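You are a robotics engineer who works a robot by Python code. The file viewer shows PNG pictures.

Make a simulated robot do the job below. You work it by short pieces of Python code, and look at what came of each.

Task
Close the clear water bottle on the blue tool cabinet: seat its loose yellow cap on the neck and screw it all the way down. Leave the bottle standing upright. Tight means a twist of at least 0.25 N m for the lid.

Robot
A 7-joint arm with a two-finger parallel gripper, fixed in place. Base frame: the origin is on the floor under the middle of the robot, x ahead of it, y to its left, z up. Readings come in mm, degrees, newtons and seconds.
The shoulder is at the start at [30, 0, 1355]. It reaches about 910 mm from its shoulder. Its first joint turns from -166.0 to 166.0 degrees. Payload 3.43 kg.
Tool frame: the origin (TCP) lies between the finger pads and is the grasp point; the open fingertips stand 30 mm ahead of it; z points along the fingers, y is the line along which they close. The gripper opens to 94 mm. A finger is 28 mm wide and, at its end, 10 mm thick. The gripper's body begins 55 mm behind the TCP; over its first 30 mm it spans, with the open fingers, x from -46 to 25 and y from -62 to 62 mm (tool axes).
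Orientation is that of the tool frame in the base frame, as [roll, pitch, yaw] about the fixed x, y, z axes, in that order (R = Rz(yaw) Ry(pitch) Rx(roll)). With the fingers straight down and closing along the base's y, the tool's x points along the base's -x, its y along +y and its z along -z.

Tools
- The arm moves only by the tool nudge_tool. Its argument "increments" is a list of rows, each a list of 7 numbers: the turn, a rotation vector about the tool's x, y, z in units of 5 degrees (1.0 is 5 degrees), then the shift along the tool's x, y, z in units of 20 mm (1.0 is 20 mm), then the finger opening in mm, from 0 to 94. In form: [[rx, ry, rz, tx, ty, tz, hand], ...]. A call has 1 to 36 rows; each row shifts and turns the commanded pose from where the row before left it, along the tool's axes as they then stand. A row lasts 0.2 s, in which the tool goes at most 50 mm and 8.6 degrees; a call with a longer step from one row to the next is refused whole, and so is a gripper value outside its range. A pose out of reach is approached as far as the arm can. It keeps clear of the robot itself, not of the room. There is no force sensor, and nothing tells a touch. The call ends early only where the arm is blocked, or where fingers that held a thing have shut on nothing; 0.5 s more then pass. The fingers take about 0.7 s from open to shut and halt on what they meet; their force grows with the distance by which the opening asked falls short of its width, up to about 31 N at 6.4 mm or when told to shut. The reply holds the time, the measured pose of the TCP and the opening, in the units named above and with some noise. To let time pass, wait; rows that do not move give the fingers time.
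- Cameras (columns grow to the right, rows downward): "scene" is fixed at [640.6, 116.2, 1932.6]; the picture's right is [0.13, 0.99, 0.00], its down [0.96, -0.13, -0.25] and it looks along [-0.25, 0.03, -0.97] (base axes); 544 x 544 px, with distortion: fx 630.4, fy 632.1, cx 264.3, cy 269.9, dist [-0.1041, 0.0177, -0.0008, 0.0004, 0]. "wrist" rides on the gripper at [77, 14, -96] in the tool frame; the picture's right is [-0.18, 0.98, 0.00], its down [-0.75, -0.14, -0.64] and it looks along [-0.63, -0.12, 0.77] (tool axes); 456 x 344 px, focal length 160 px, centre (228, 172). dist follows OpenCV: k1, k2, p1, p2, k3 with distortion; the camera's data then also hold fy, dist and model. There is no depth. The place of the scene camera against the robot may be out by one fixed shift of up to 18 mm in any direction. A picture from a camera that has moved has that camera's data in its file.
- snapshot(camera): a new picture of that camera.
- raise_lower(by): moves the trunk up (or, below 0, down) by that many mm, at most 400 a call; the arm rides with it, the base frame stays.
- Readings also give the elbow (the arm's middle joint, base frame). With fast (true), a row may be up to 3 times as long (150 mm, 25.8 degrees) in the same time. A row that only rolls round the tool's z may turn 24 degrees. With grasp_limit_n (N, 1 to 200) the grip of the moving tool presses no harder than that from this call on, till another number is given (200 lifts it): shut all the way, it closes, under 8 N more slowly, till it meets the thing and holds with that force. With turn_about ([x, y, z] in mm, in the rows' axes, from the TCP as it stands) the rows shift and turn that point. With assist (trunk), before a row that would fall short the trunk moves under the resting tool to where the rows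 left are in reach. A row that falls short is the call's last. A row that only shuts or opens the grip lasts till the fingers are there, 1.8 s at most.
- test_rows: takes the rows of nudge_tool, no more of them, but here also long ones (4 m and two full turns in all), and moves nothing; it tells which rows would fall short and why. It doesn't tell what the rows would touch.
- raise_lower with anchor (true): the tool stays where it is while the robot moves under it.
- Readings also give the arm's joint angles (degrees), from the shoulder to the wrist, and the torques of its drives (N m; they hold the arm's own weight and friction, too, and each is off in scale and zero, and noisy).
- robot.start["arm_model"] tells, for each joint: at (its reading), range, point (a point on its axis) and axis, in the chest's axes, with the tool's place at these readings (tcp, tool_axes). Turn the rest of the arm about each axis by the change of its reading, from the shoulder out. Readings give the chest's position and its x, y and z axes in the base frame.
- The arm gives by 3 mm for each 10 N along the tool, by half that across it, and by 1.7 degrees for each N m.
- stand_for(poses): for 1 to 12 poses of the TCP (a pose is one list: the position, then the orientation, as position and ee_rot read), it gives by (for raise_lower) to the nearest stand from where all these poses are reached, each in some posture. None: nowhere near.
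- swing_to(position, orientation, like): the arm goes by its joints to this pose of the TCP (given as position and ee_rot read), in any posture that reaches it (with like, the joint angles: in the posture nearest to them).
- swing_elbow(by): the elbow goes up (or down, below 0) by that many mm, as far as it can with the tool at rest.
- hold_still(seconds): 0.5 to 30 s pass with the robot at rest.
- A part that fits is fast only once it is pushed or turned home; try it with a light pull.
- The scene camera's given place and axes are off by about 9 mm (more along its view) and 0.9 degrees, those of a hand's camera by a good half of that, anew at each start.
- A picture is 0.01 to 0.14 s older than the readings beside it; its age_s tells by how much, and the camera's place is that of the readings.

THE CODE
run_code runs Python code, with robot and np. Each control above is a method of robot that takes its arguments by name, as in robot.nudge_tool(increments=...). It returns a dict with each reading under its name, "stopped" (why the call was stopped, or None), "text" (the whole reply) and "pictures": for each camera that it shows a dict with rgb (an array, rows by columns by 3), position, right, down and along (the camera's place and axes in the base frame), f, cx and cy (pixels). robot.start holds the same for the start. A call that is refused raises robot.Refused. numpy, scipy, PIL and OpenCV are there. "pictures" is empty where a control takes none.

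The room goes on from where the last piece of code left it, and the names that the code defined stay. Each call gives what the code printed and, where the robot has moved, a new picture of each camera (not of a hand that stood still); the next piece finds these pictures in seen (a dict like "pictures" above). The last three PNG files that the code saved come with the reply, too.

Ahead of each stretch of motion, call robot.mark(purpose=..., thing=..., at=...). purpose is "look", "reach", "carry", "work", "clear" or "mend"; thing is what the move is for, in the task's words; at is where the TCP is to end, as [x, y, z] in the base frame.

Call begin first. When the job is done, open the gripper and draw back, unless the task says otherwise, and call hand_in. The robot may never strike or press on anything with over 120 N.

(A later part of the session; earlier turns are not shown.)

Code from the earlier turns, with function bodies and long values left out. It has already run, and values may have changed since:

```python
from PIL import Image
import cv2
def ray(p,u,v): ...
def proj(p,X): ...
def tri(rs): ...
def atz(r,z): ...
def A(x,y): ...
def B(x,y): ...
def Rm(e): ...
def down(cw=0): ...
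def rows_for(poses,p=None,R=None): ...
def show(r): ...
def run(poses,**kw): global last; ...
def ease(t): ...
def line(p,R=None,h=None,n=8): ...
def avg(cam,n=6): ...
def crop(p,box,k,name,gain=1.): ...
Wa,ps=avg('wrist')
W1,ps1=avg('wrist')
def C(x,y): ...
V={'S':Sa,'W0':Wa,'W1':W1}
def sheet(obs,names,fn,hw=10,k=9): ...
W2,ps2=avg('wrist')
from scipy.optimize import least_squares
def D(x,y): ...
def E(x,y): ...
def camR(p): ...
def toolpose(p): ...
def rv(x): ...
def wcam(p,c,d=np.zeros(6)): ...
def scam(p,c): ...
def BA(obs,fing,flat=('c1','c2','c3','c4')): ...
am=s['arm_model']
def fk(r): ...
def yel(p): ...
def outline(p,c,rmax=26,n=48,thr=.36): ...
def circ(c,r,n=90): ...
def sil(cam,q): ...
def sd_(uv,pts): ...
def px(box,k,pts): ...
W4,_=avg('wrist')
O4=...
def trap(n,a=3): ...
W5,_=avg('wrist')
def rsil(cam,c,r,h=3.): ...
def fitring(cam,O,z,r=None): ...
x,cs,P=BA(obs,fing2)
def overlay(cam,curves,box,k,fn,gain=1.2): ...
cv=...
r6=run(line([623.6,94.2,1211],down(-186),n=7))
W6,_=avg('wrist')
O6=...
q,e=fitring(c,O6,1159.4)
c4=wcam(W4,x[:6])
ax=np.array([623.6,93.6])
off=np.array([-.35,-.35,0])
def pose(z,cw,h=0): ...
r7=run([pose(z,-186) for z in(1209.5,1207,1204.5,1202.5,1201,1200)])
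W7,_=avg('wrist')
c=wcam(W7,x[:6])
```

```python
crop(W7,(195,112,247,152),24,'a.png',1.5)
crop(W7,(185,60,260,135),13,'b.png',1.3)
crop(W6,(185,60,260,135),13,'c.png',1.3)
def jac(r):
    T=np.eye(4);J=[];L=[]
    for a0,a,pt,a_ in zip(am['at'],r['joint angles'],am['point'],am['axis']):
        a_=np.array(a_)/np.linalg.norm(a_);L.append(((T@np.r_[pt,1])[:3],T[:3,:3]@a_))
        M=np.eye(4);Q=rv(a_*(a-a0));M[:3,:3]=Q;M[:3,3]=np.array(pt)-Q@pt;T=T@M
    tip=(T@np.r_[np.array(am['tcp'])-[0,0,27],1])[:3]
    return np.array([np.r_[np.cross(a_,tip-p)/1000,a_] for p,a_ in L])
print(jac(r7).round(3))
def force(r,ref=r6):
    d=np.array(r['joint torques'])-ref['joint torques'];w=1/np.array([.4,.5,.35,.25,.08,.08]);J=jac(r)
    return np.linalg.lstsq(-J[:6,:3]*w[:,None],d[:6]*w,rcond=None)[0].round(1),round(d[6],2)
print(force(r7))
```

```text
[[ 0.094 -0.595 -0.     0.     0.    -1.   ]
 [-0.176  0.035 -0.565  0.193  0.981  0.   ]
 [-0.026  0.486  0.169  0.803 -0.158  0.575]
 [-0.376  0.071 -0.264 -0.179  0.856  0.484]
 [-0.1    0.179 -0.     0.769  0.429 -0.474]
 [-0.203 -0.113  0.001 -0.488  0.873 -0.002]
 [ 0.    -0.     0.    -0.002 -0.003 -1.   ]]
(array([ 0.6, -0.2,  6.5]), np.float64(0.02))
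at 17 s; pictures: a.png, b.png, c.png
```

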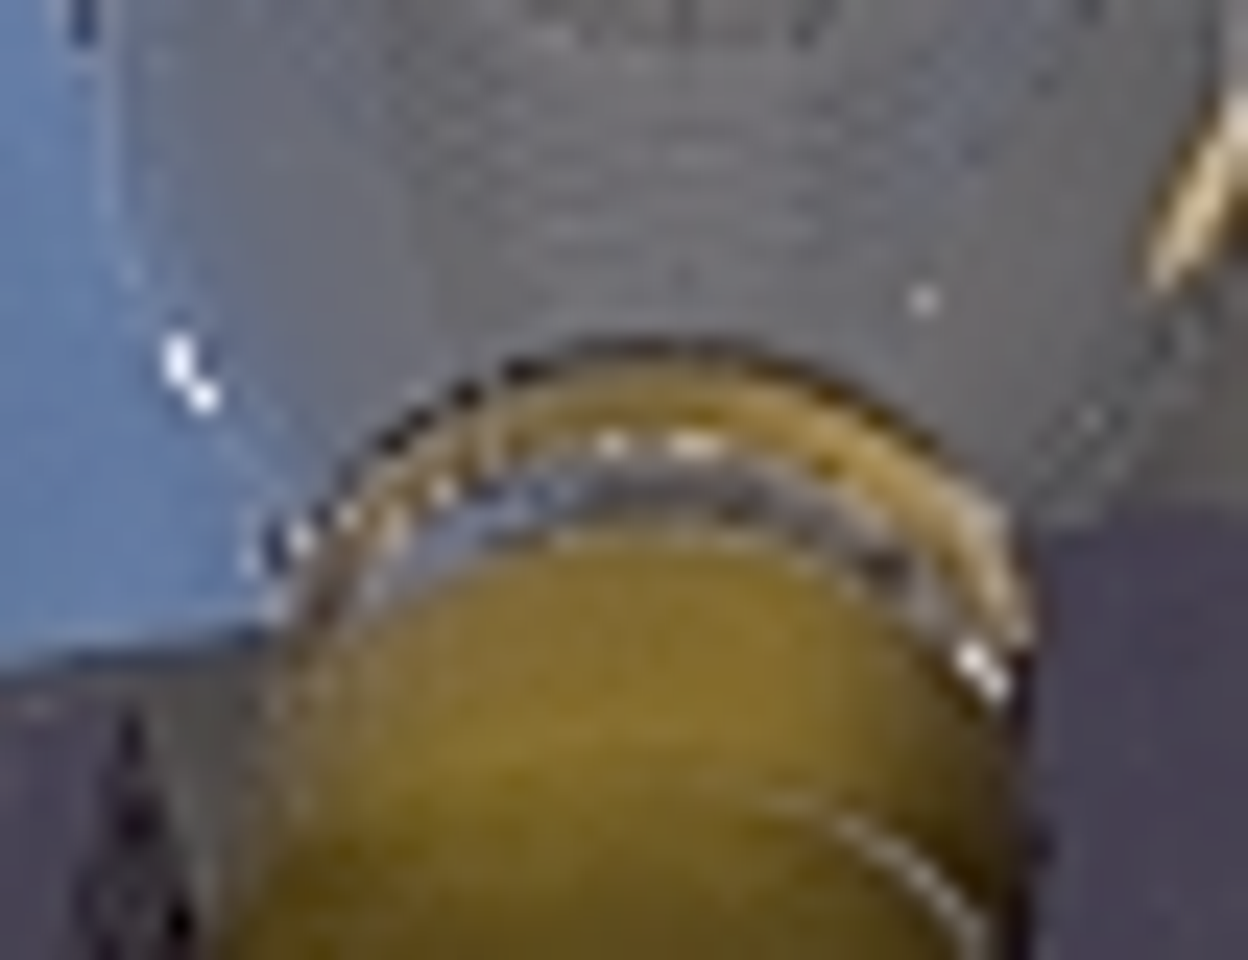

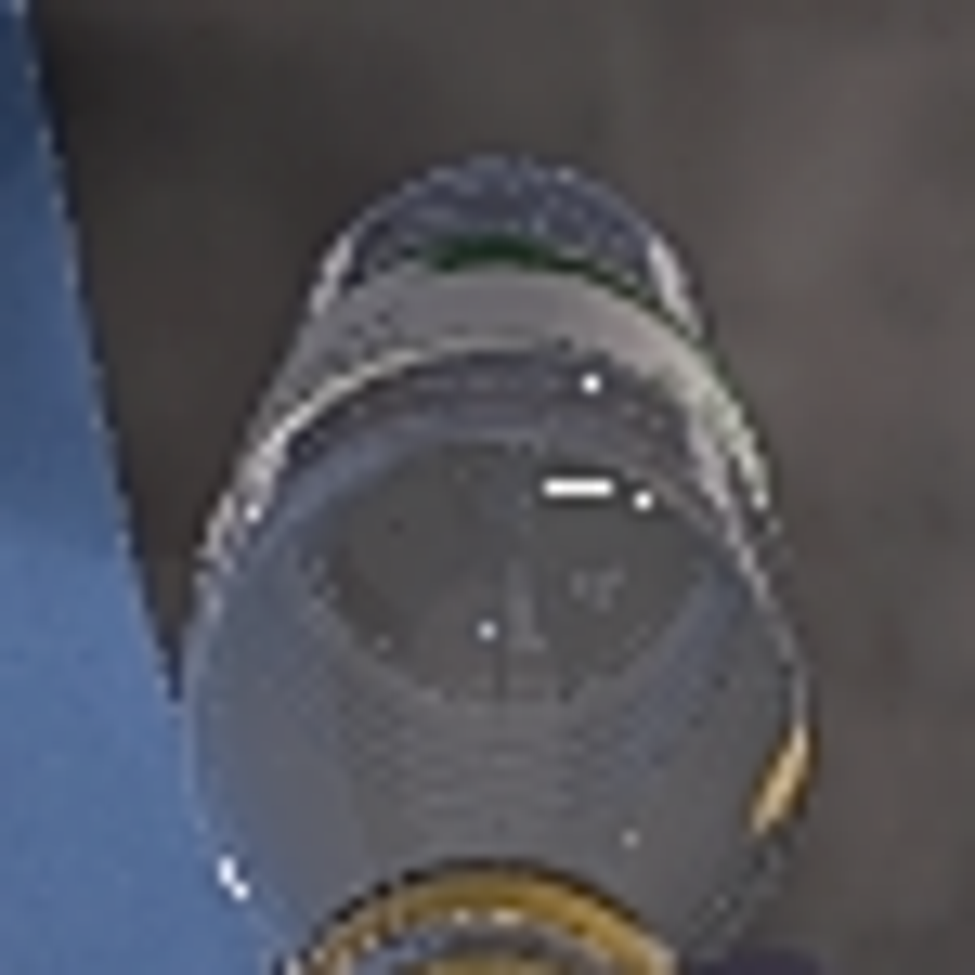

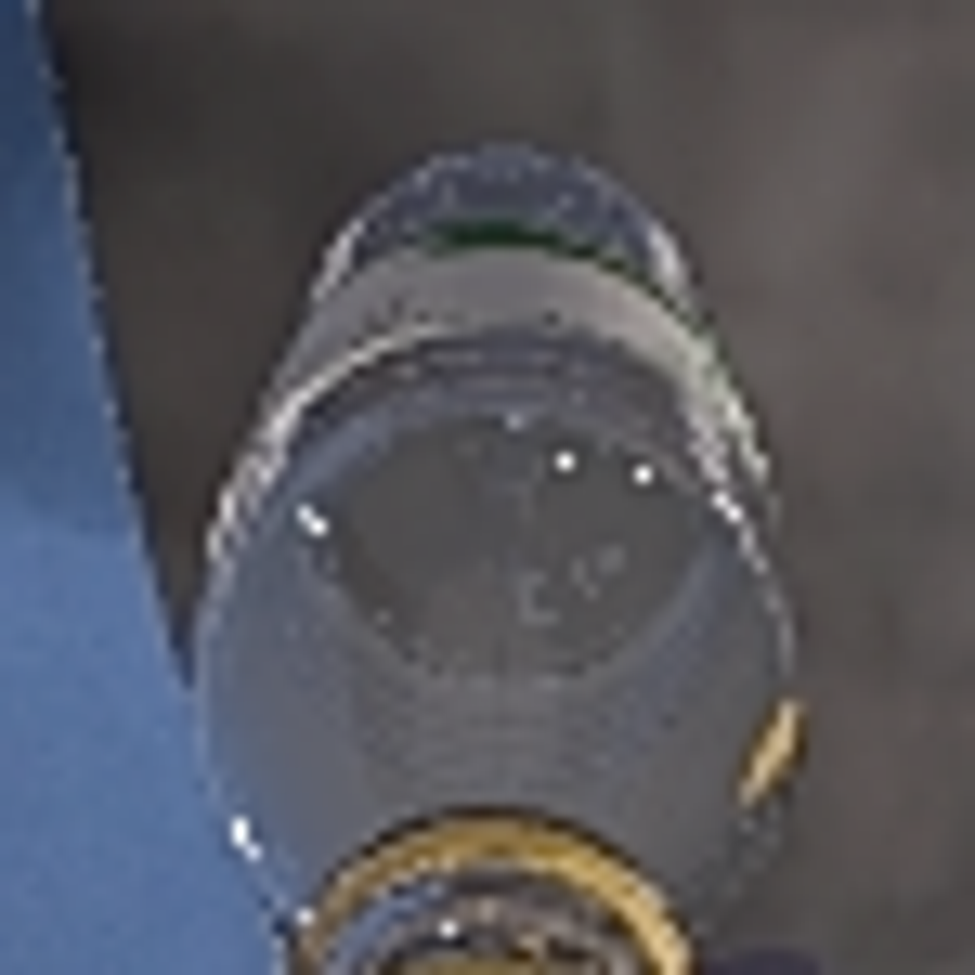

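```python
O7=px((195,112),24,[(285,620),(330,530),(400,455),(480,402),(570,370),(660,360),(760,375),(860,415),(950,480),(1015,580)])
c=wcam(W7,x[:6]);q,e=fitring(c,O7,1159.4);print(q,e,c['R'].T@(np.r_[q[:2],1159.4]-c['t']))
st={'z':1200.,'cw':-186.}
def screw(cw,z,rate=8.4):
    n=int(np.ceil(abs(cw-st['cw'])/rate))+1;e=trap(n,1)
    r=run([pose(st['z']+(z-st['z'])*t,st['cw']+(cw-st['cw'])*t) for t in e]);st.update(z=z,cw=cw)
    W,_=avg('wrist');print(toolpose(W)[0].round(1),fk(r).round(1),force(r));return r,W
robot.mark(purpose='work',thing='yellow cap',at=[624,93,1200])
r8,W8=screw(-76,1198.5)
crop(W8,(195,112,247,176),16,'a.png',1.4);crop(W8,(185,60,260,135),13,'b.png',1.3)
```

```text
[623.73291594  91.43542232  15.78087679] 0.08294629496613795 [ 0.0837508   0.53934048 44.47139839]
{'t': 20.7, 'position': [624.2, 94.2, 1198.5], 'ee_rot': [179.8, 0.1, -103.7], 'opening': 30.9, 'joint angles': [-1.6, 50.5, 12.7, 74.3, -11.6, 56.6, -60.1], 'joint torques': [1.24, -23.74, 2.68, -7.74, 0.13, 0.06, 0.17], 'chest position': [0.4, -0.2, 1355.5], 'stopped': None}
[ 621.8   95.6 1197.5] [ 623.8   93.7 1199. ] (array([ 0.1,  0.6, -0.6]), np.float64(0.03))
at 21 s; pictures: scene, wrist, a.png, b.png
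```

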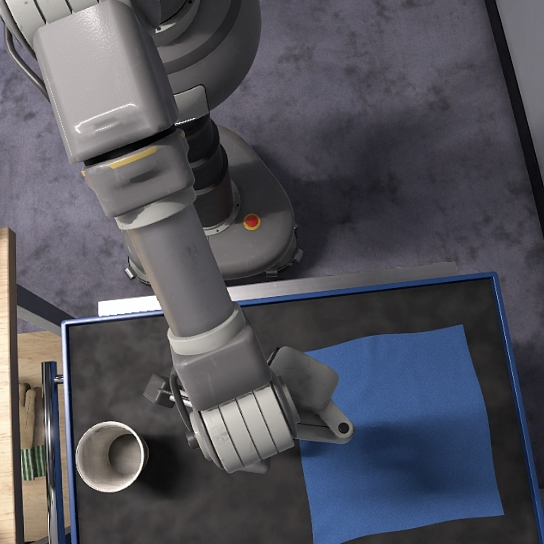

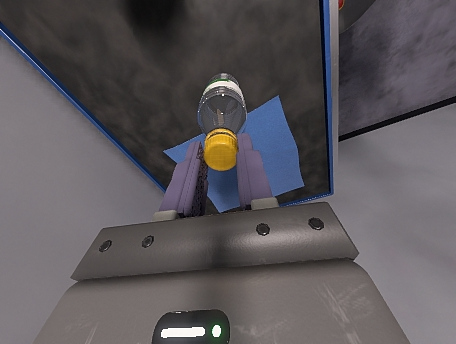

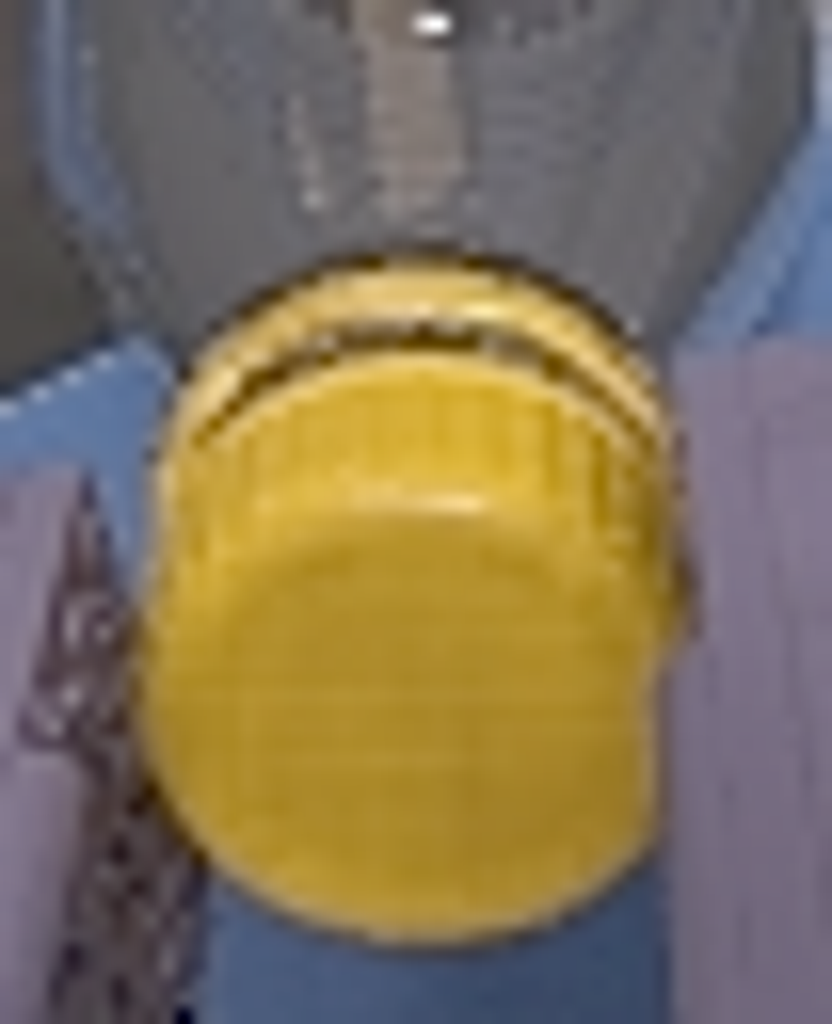

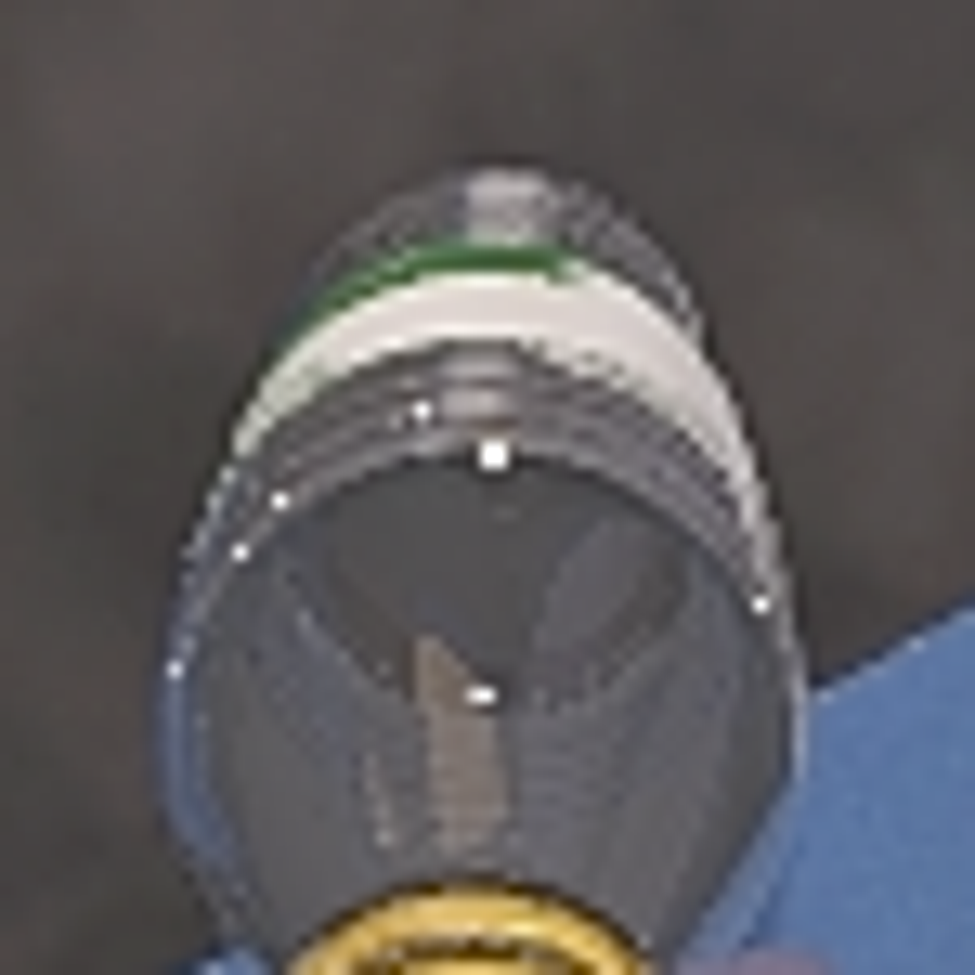

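```python
robot.mark(purpose='work',thing='yellow cap',at=[624,94,1196])
r9=run([pose(z,-76) for z in(1197.5,1196.3,1195.3)]);st['z']=1195.3
W9,_=avg('wrist');print(toolpose(W9)[0].round(1),fk(r9).round(1),force(r9,r8))
crop(W9,(195,112,247,176),16,'a.png',1.4)
```

```text
{'t': 21.5, 'position': [622.9, 94.8, 1196.8], 'ee_rot': [180.0, 0.1, -104.1], 'opening': 30.9, 'joint angles': [-1.6, 50.4, 12.6, 74.8, -11.5, 56.1, -59.7], 'joint torques': [2.41, -21.99, 2.41, -6.99, -0.02, 0.08, 0.16], 'chest position': [-0.0, -0.0, 1355.6], 'stopped': None}
[ 621.9   94.9 1196.7] [ 622.3   93.7 1197.5] (array([-0.2,  0.9,  2.8]), np.float64(-0.01))
at 21 s; pictures: scene, wrist, a.png
```

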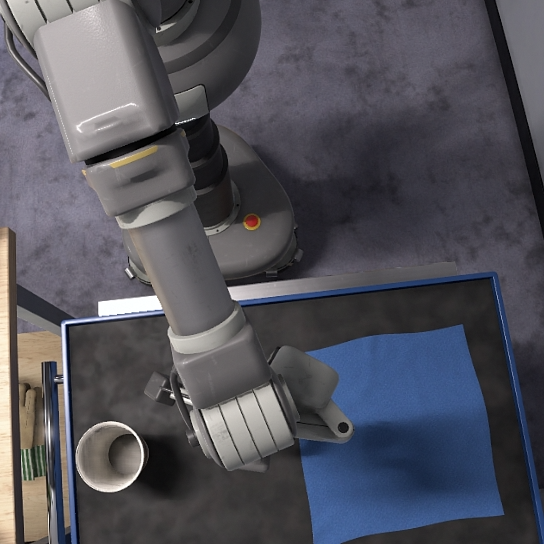

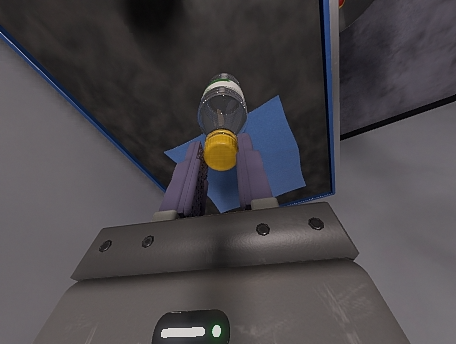

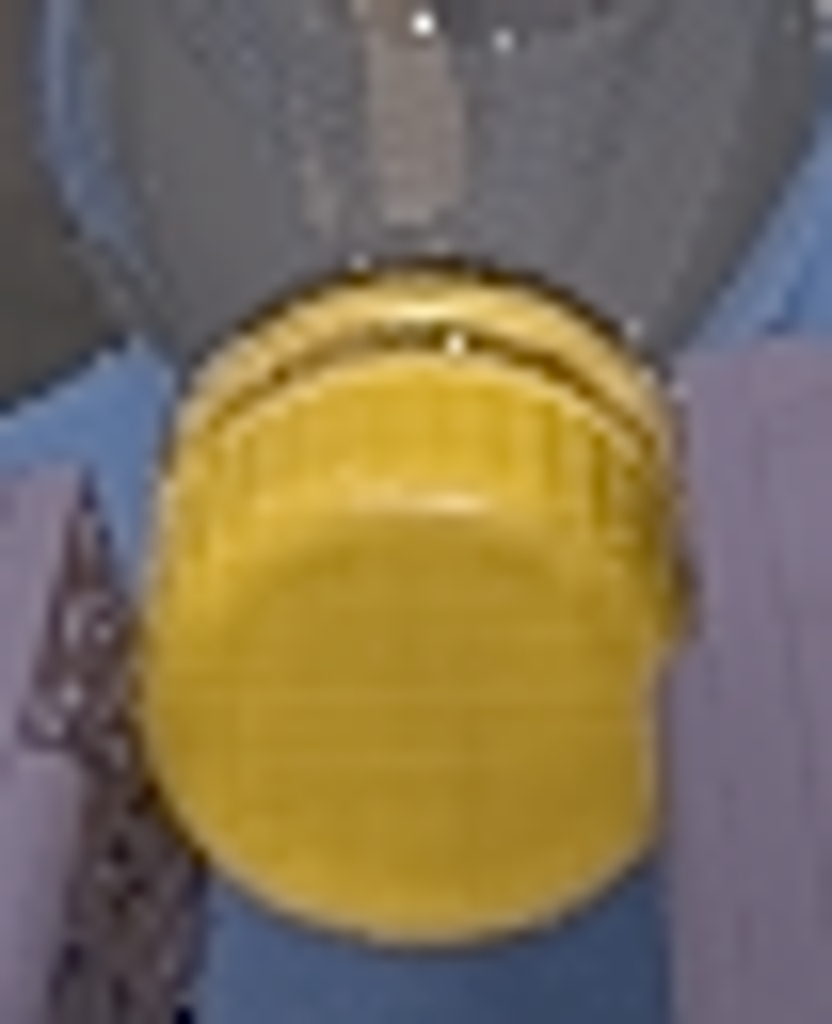

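```python
robot.mark(purpose='work',thing='yellow cap',at=[624,94,1195])
r10,W10=screw(54,1193.0)
crop(W10,(195,112,247,176),16,'a.png',1.4);crop(W10,(185,60,260,135),13,'b.png',1.3)
```

```text
{'t': 25.3, 'position': [624.1, 94.1, 1195.7], 'ee_rot': [179.6, 0.2, 126.2], 'opening': 30.9, 'joint angles': [-18.6, 51.0, -16.6, 74.6, 15.5, 56.2, 53.0], 'joint torques': [1.27, -20.86, -0.93, -6.18, 0.1, 0.1, 0.18], 'chest position': [-0.0, -0.0, 1355.5], 'stopped': None}
[ 624.7   93.8 1195.7] [ 624.5   93.8 1197. ] (array([0.2, 2.3, 1.8]), np.float64(0.04))
at 25 s; pictures: scene, wrist, a.png, b.png
```

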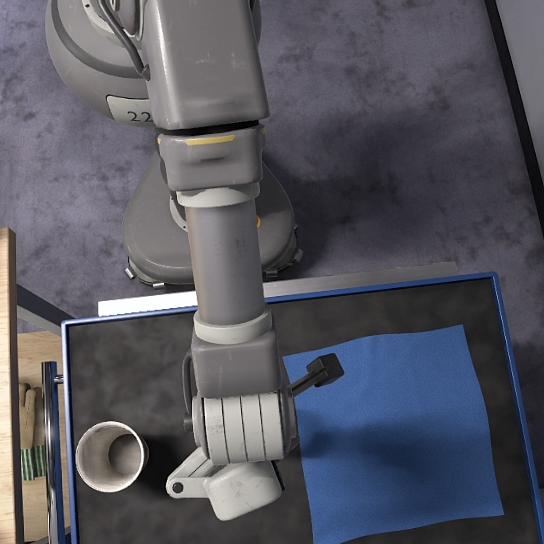

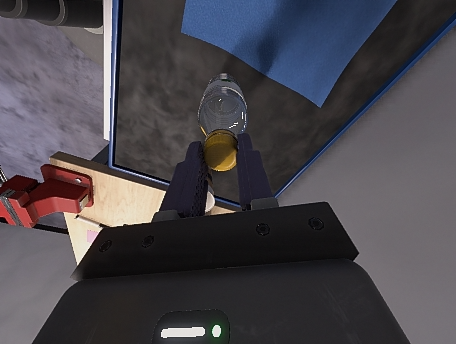

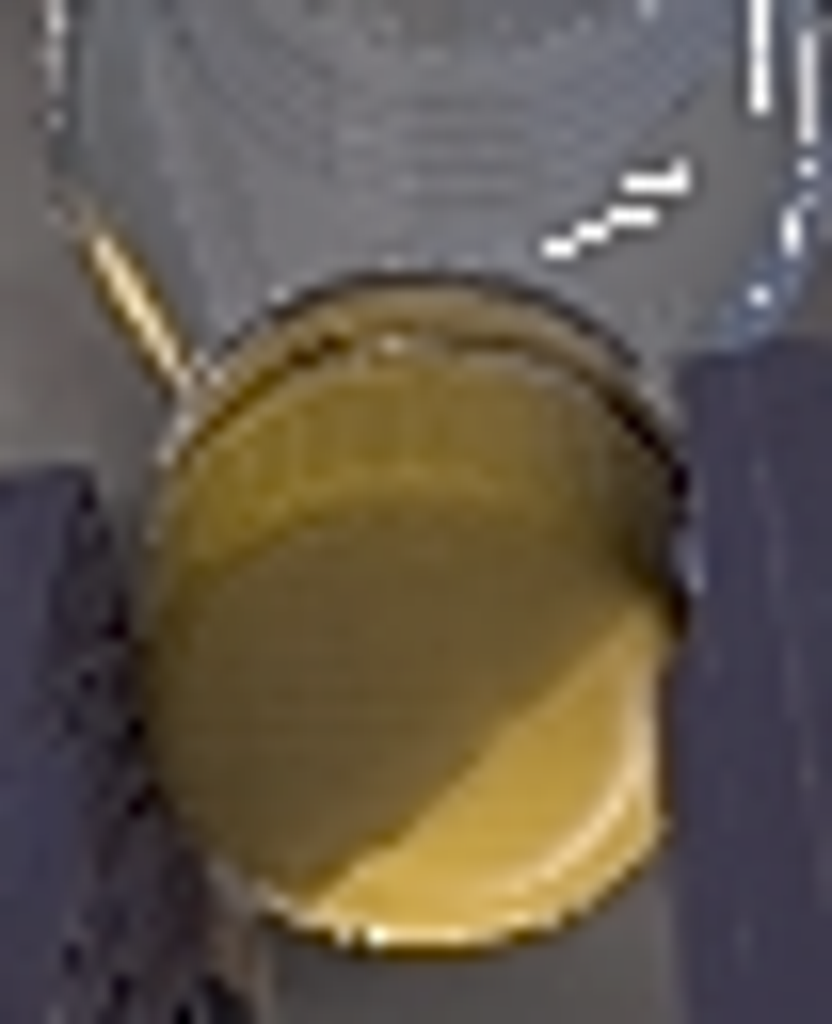

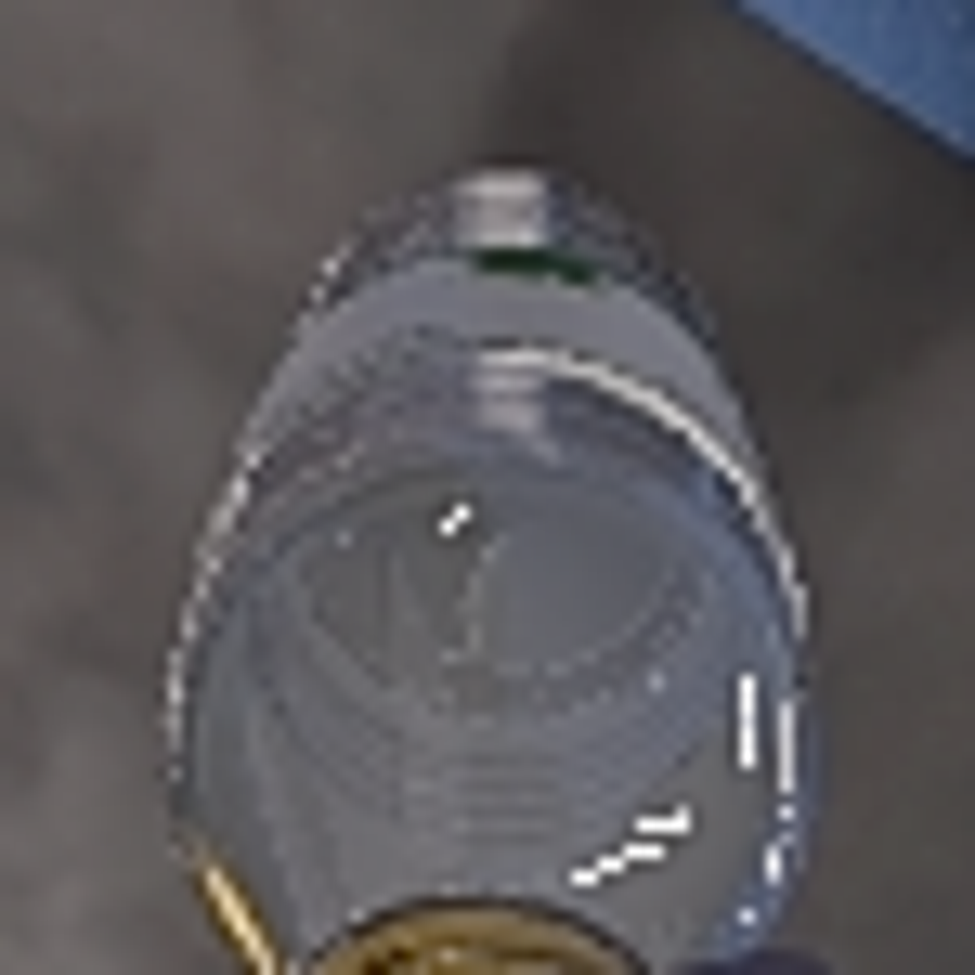

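```python
robot.mark(purpose='work',thing='yellow cap',at=[624,94,1194])
r11,W11=screw(134,1190.0)
crop(W11,(195,112,247,176),16,'a.png',1.4)
def unwrap(p,cen=(624.2,93.8),r=32.5):
    c=wcam(p,x[:6]);a=np.radians(np.arange(0,360,.3));z=np.arange(1100,985,-1.)
    Aa,Z=np.meshgrid(a,z);N=np.stack([np.cos(Aa),np.sin(Aa),0*Aa],-1);X=N*r+np.stack([0*Z+cen[0],0*Z+cen[1],Z],-1)
    uv=proj(c,X.reshape(-1,3)).reshape(*Z.shape,2).astype(np.float32)
    t=cv2.remap(p['rgb'],uv[...,0],uv[...,1],cv2.INTER_CUBIC);t=(255*(t/255.)**.7).astype(np.uint8)
    t[((c['position']-X)*N).sum(-1)<0]=0;t[:6,::100]=(255,0,0);t[-1]=255;return t
Image.fromarray(np.vstack([unwrap(p) for p in(Wa,W1,W2,W5,W7,W9,W10,W11)])).save('b.png')
```

```text
{'t': 27.9, 'position': [624.5, 93.5, 1193.8], 'ee_rot': [179.8, -0.4, 46.3], 'opening': 30.9, 'joint angles': [-27.6, 54.6, -33.4, 74.5, 31.5, 59.7, 123.5], 'joint torques': [1.7, -18.01, -2.3, -4.91, -0.04, 0.17, 0.22], 'chest position': [-0.7, 0.0, 1356.0], 'stopped': None}
[ 624.7   93.3 1195.9] [ 624.2   92.9 1196.1] (array([0.8, 3.5, 3.3]), np.float64(0.08))
at 28 s; pictures: scene, wrist, a.png, b.png
```

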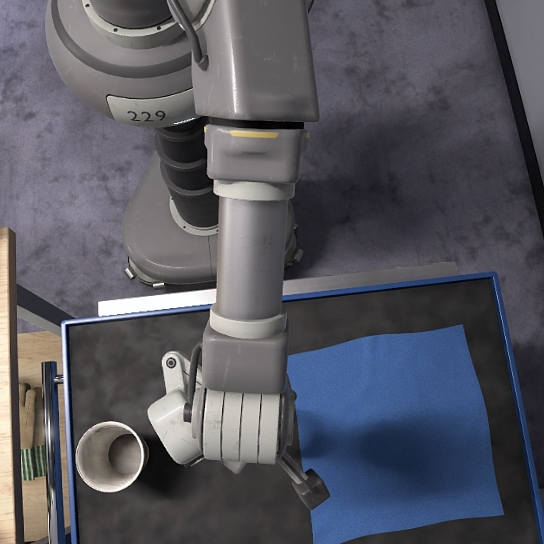

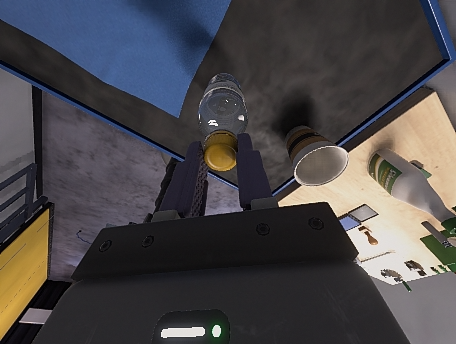

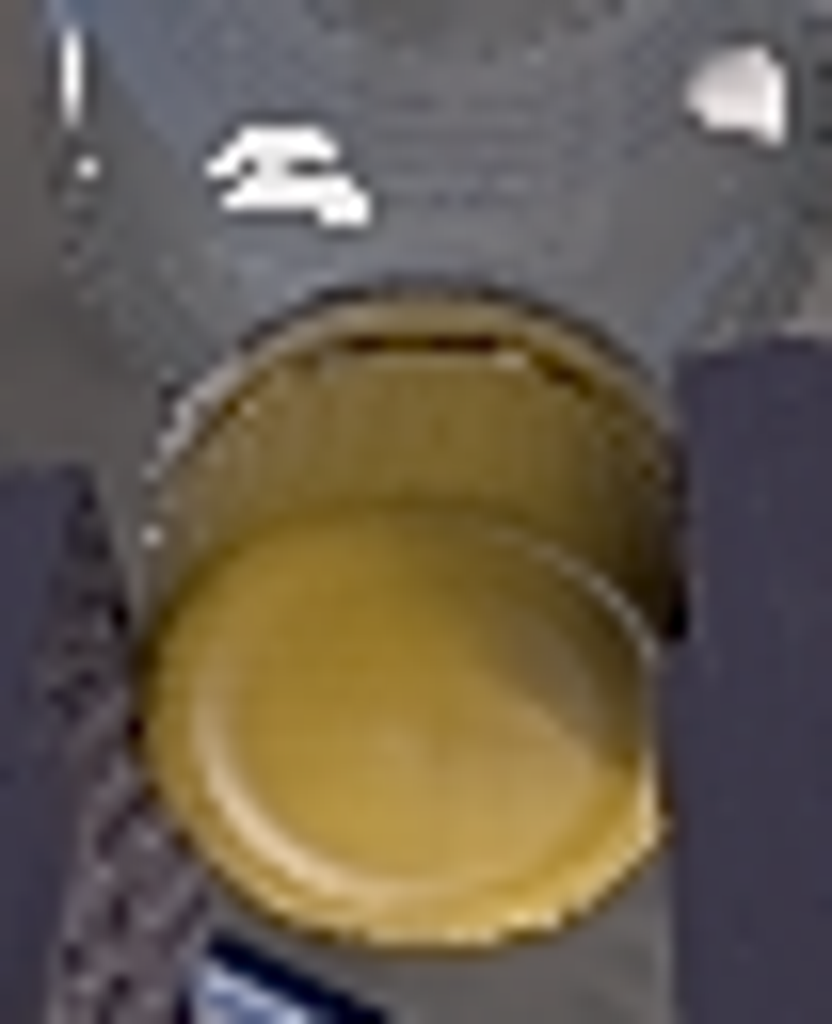

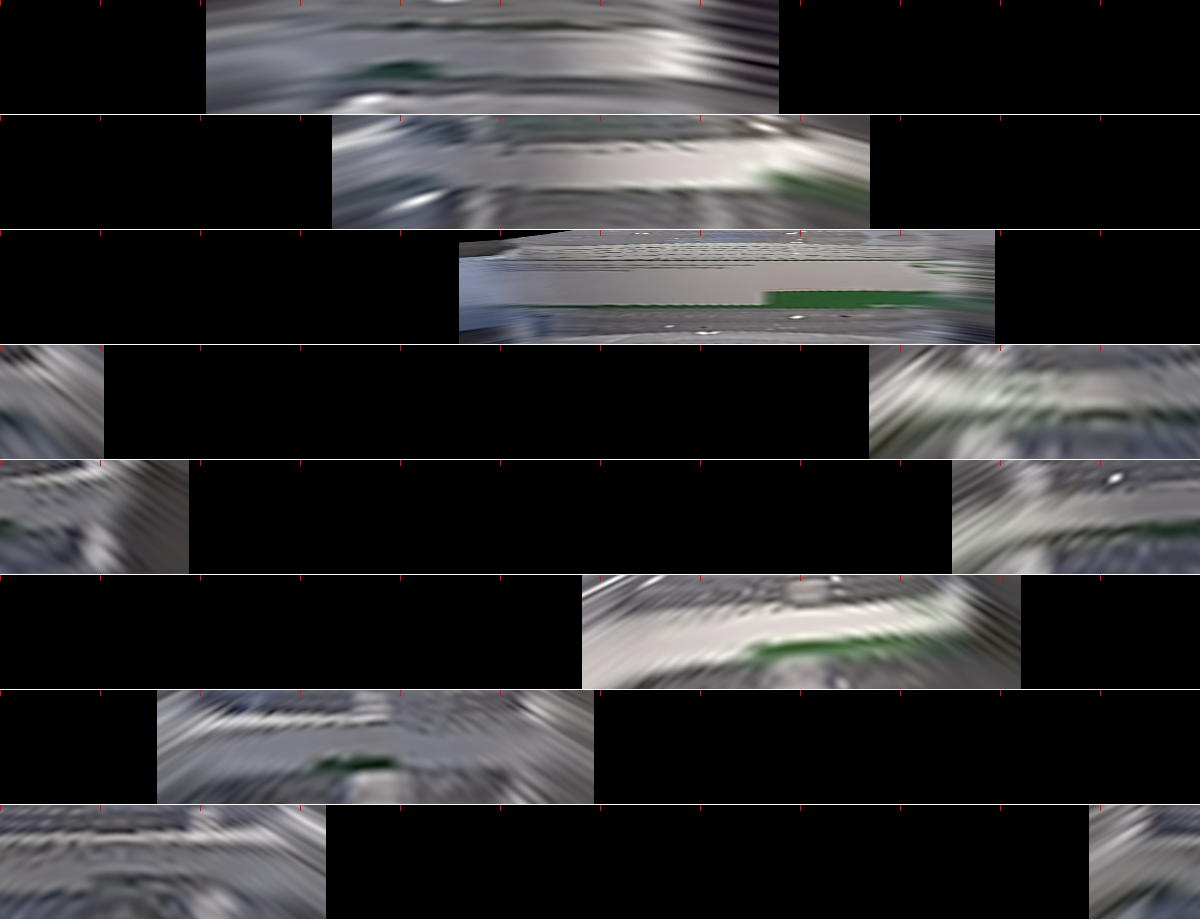

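```python
robot.mark(purpose='work',thing='yellow cap',at=[624,94,1194])
r12,W12=screw(182,1188.3)
crop(W12,(195,112,247,176),16,'a.png',1.4)
Image.fromarray(np.vstack([np.roll(unwrap(p),600,1) for p in(W5,W6,W7,W10,W11,W12)])).save('b.png')
crop(W12,(185,60,260,135),13,'c.png',1.3)
```

```text
{'t': 29.7, 'position': [625.3, 92.5, 1194.3], 'ee_rot': [-179.7, -0.2, -1.8], 'opening': 30.9, 'joint angles': [-32.0, 57.7, -42.5, 74.3, 40.2, 62.8, 166.7], 'joint torques': [1.9, -16.33, -2.96, -3.54, -0.21, 0.04, 0.22], 'chest position': [-1.0, 0.2, 1356.1], 'stopped': None}
[ 623.8   92.8 1194.8] [ 624.3   93.1 1195.1] (array([0.8, 4.6, 4.9]), np.float64(0.08))
at 30 s; pictures: scene, wrist, a.png, b.png, c.png
```

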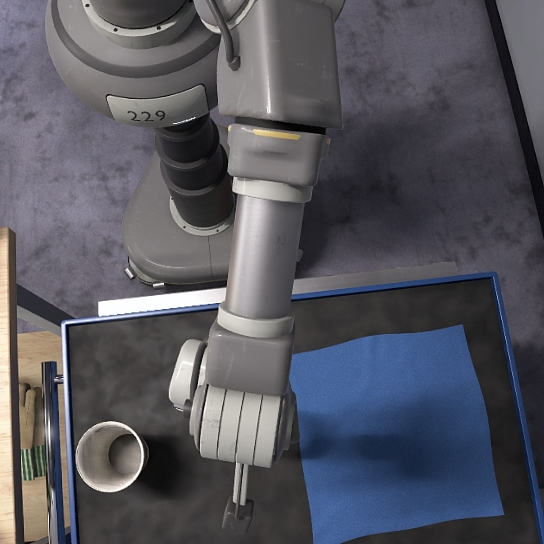

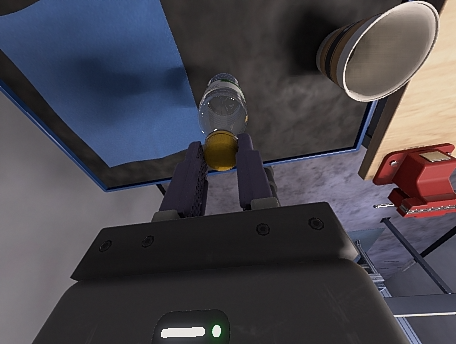

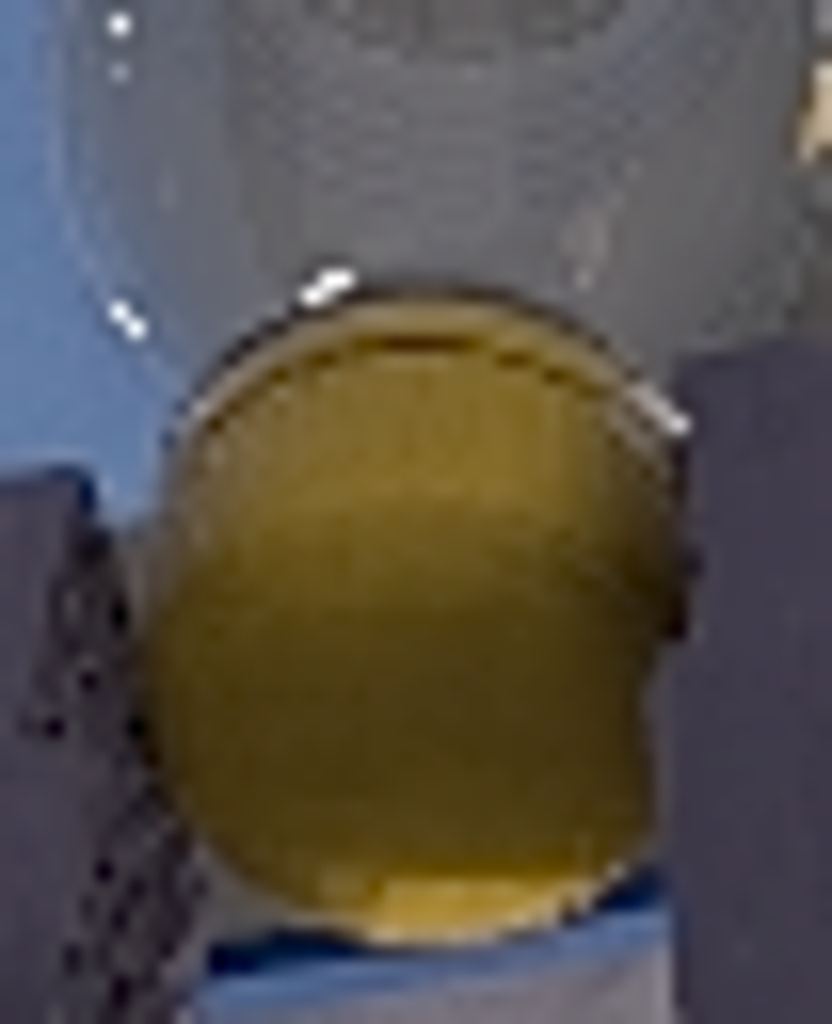

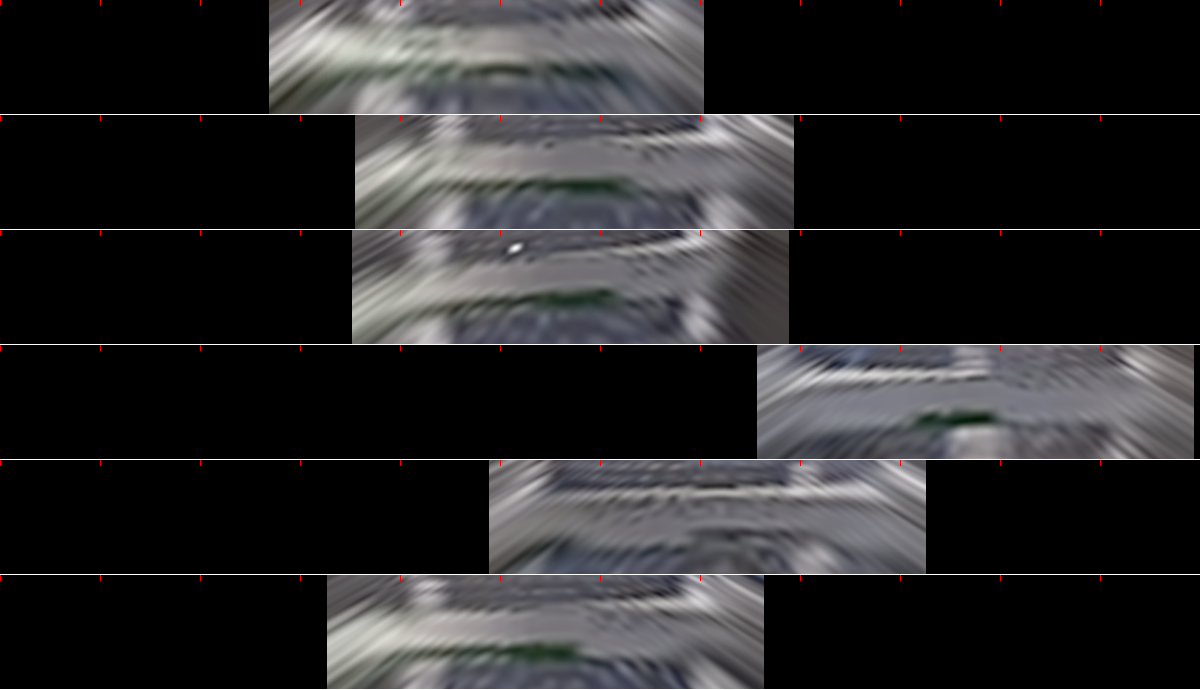

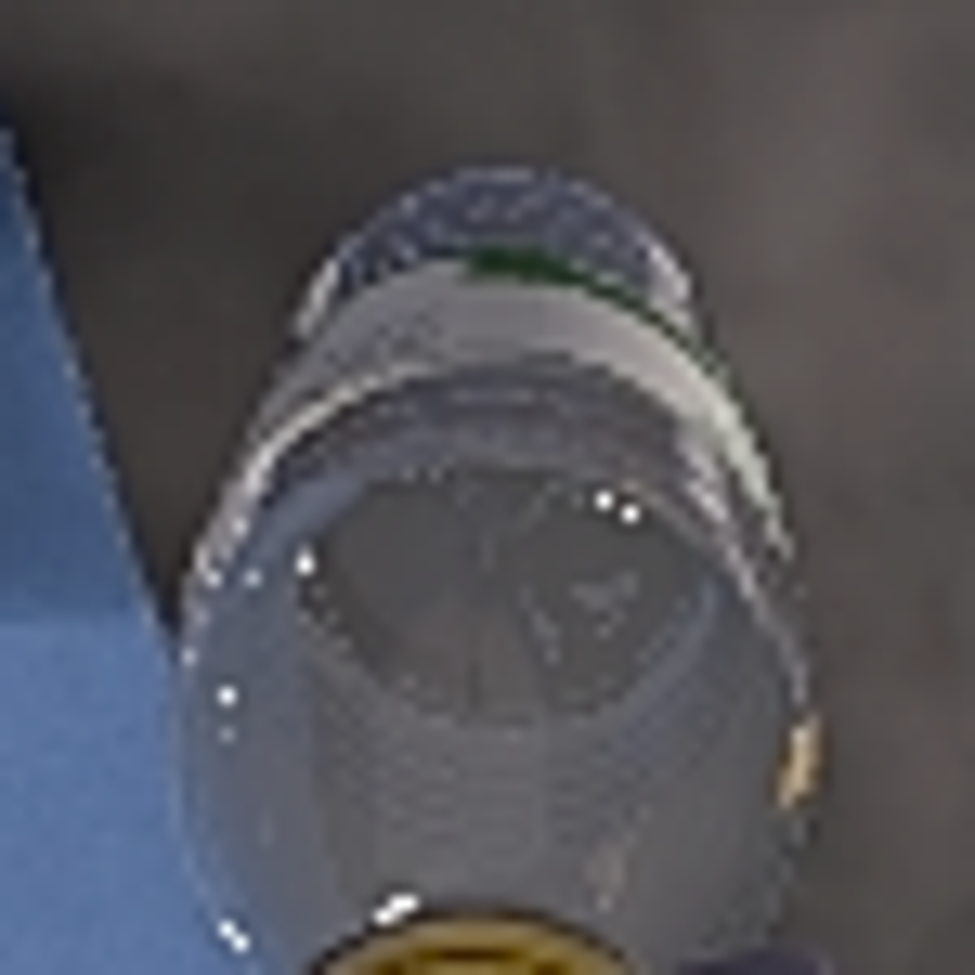

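```python
robot.mark(purpose='reach',thing='yellow cap',at=[624,93.5,1194])
p0=pose(1193.6,182)[0]
ps=[pose(1191,182),pose(1193.6,182),(p0,down(182),48)]
ang=182-230*trap(12,2)
print(np.diff(ang).min())
ps+=[(p0,down(a),48) for a in ang]
off=np.zeros(3);ax=np.array([623.8,93.7])
ps+=[pose(1193.6,-48,42)]
r13=run(ps);st.update(z=1193.6,cw=-48.)
W13,_=avg('wrist');print(toolpose(W13)[0].round(1),fk(r13).round(1))
crop(W13,(175,110,275,190),12,'a.png',1.3)
```

```text
-23.0
{'t': 34.0, 'position': [621.9, 93.4, 1195.2], 'ee_rot': [-179.9, -0.2, -131.8], 'opening': 41.5, 'joint angles': [-5.0, 50.2, 6.9, 74.8, -6.7, 55.5, -35.0], 'joint torques': [1.22, -23.81, 1.88, -7.93, 0.09, -0.06, 0.16], 'chest position': [-0.3, 0.4, 1354.8], 'stopped': None}
[ 621.8   94.6 1194.7] [ 622.1   93.7 1194.2]
at 34 s; pictures: scene, wrist, a.png
```

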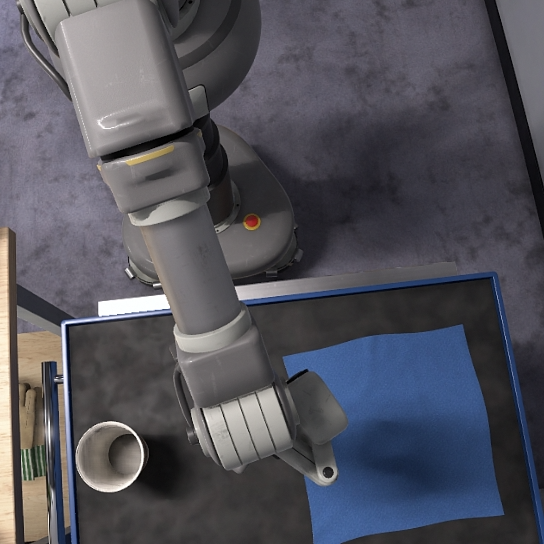

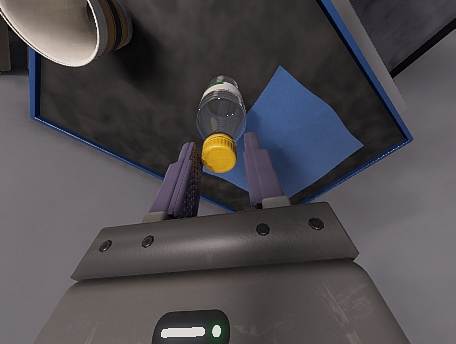

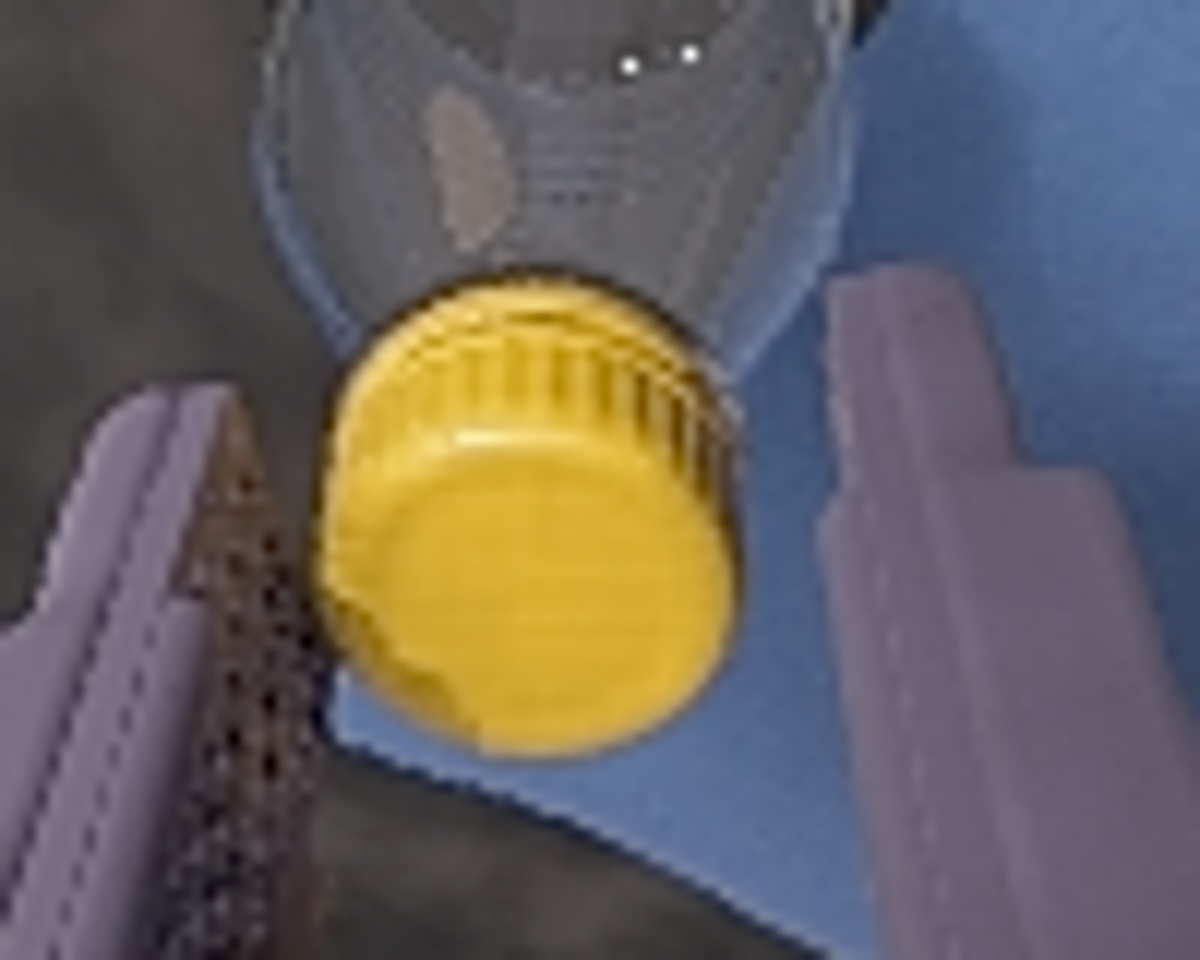

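```python
def pose(z,cw,h=0):
    k=np.clip((40-cw)/88,0,1);return (np.array([623.8+1.8*k,93.7+.3*k,z]),down(cw),h)
robot.mark(purpose='work',thing='yellow cap',at=[624,94,1194])
ps=[pose(1193.6,-48,38),pose(1193.6,-48,0),pose(1191,-48),pose(1188,-48),pose(1186,-46)]+[pose(1186-.8*t,-46+36*t) for t in trap(6,1)]
r14=run(ps);st.update(z=1185.2,cw=-10.)
W14,_=avg('wrist');print(toolpose(W14)[0].round(1),fk(r14).round(1),force(r14,r13))
crop(W14,(175,110,275,190),12,'a.png',1.3)
Image.fromarray(np.vstack([unwrap(p) for p in(W1,W2,W9,W10,W13,W14)])).save('b.png')
```

```text
{'t': 36.9, 'position': [624.8, 93.9, 1193.9], 'ee_rot': [179.8, 0.0, -169.7], 'opening': 30.1, 'joint angles': [-9.7, 50.6, -1.5, 73.8, 1.7, 55.7, -2.5], 'joint torques': [2.04, -14.06, 0.0, -3.15, -0.16, -0.38, 0.35], 'chest position': [-1.7, -0.3, 1354.3], 'stopped': None}
[ 625.1   95.9 1193.9] [ 624.1   93.  1192.8] (array([-1.5,  1.6, 17. ]), np.float64(0.19))
at 37 s; pictures: scene, wrist, a.png, b.png
```

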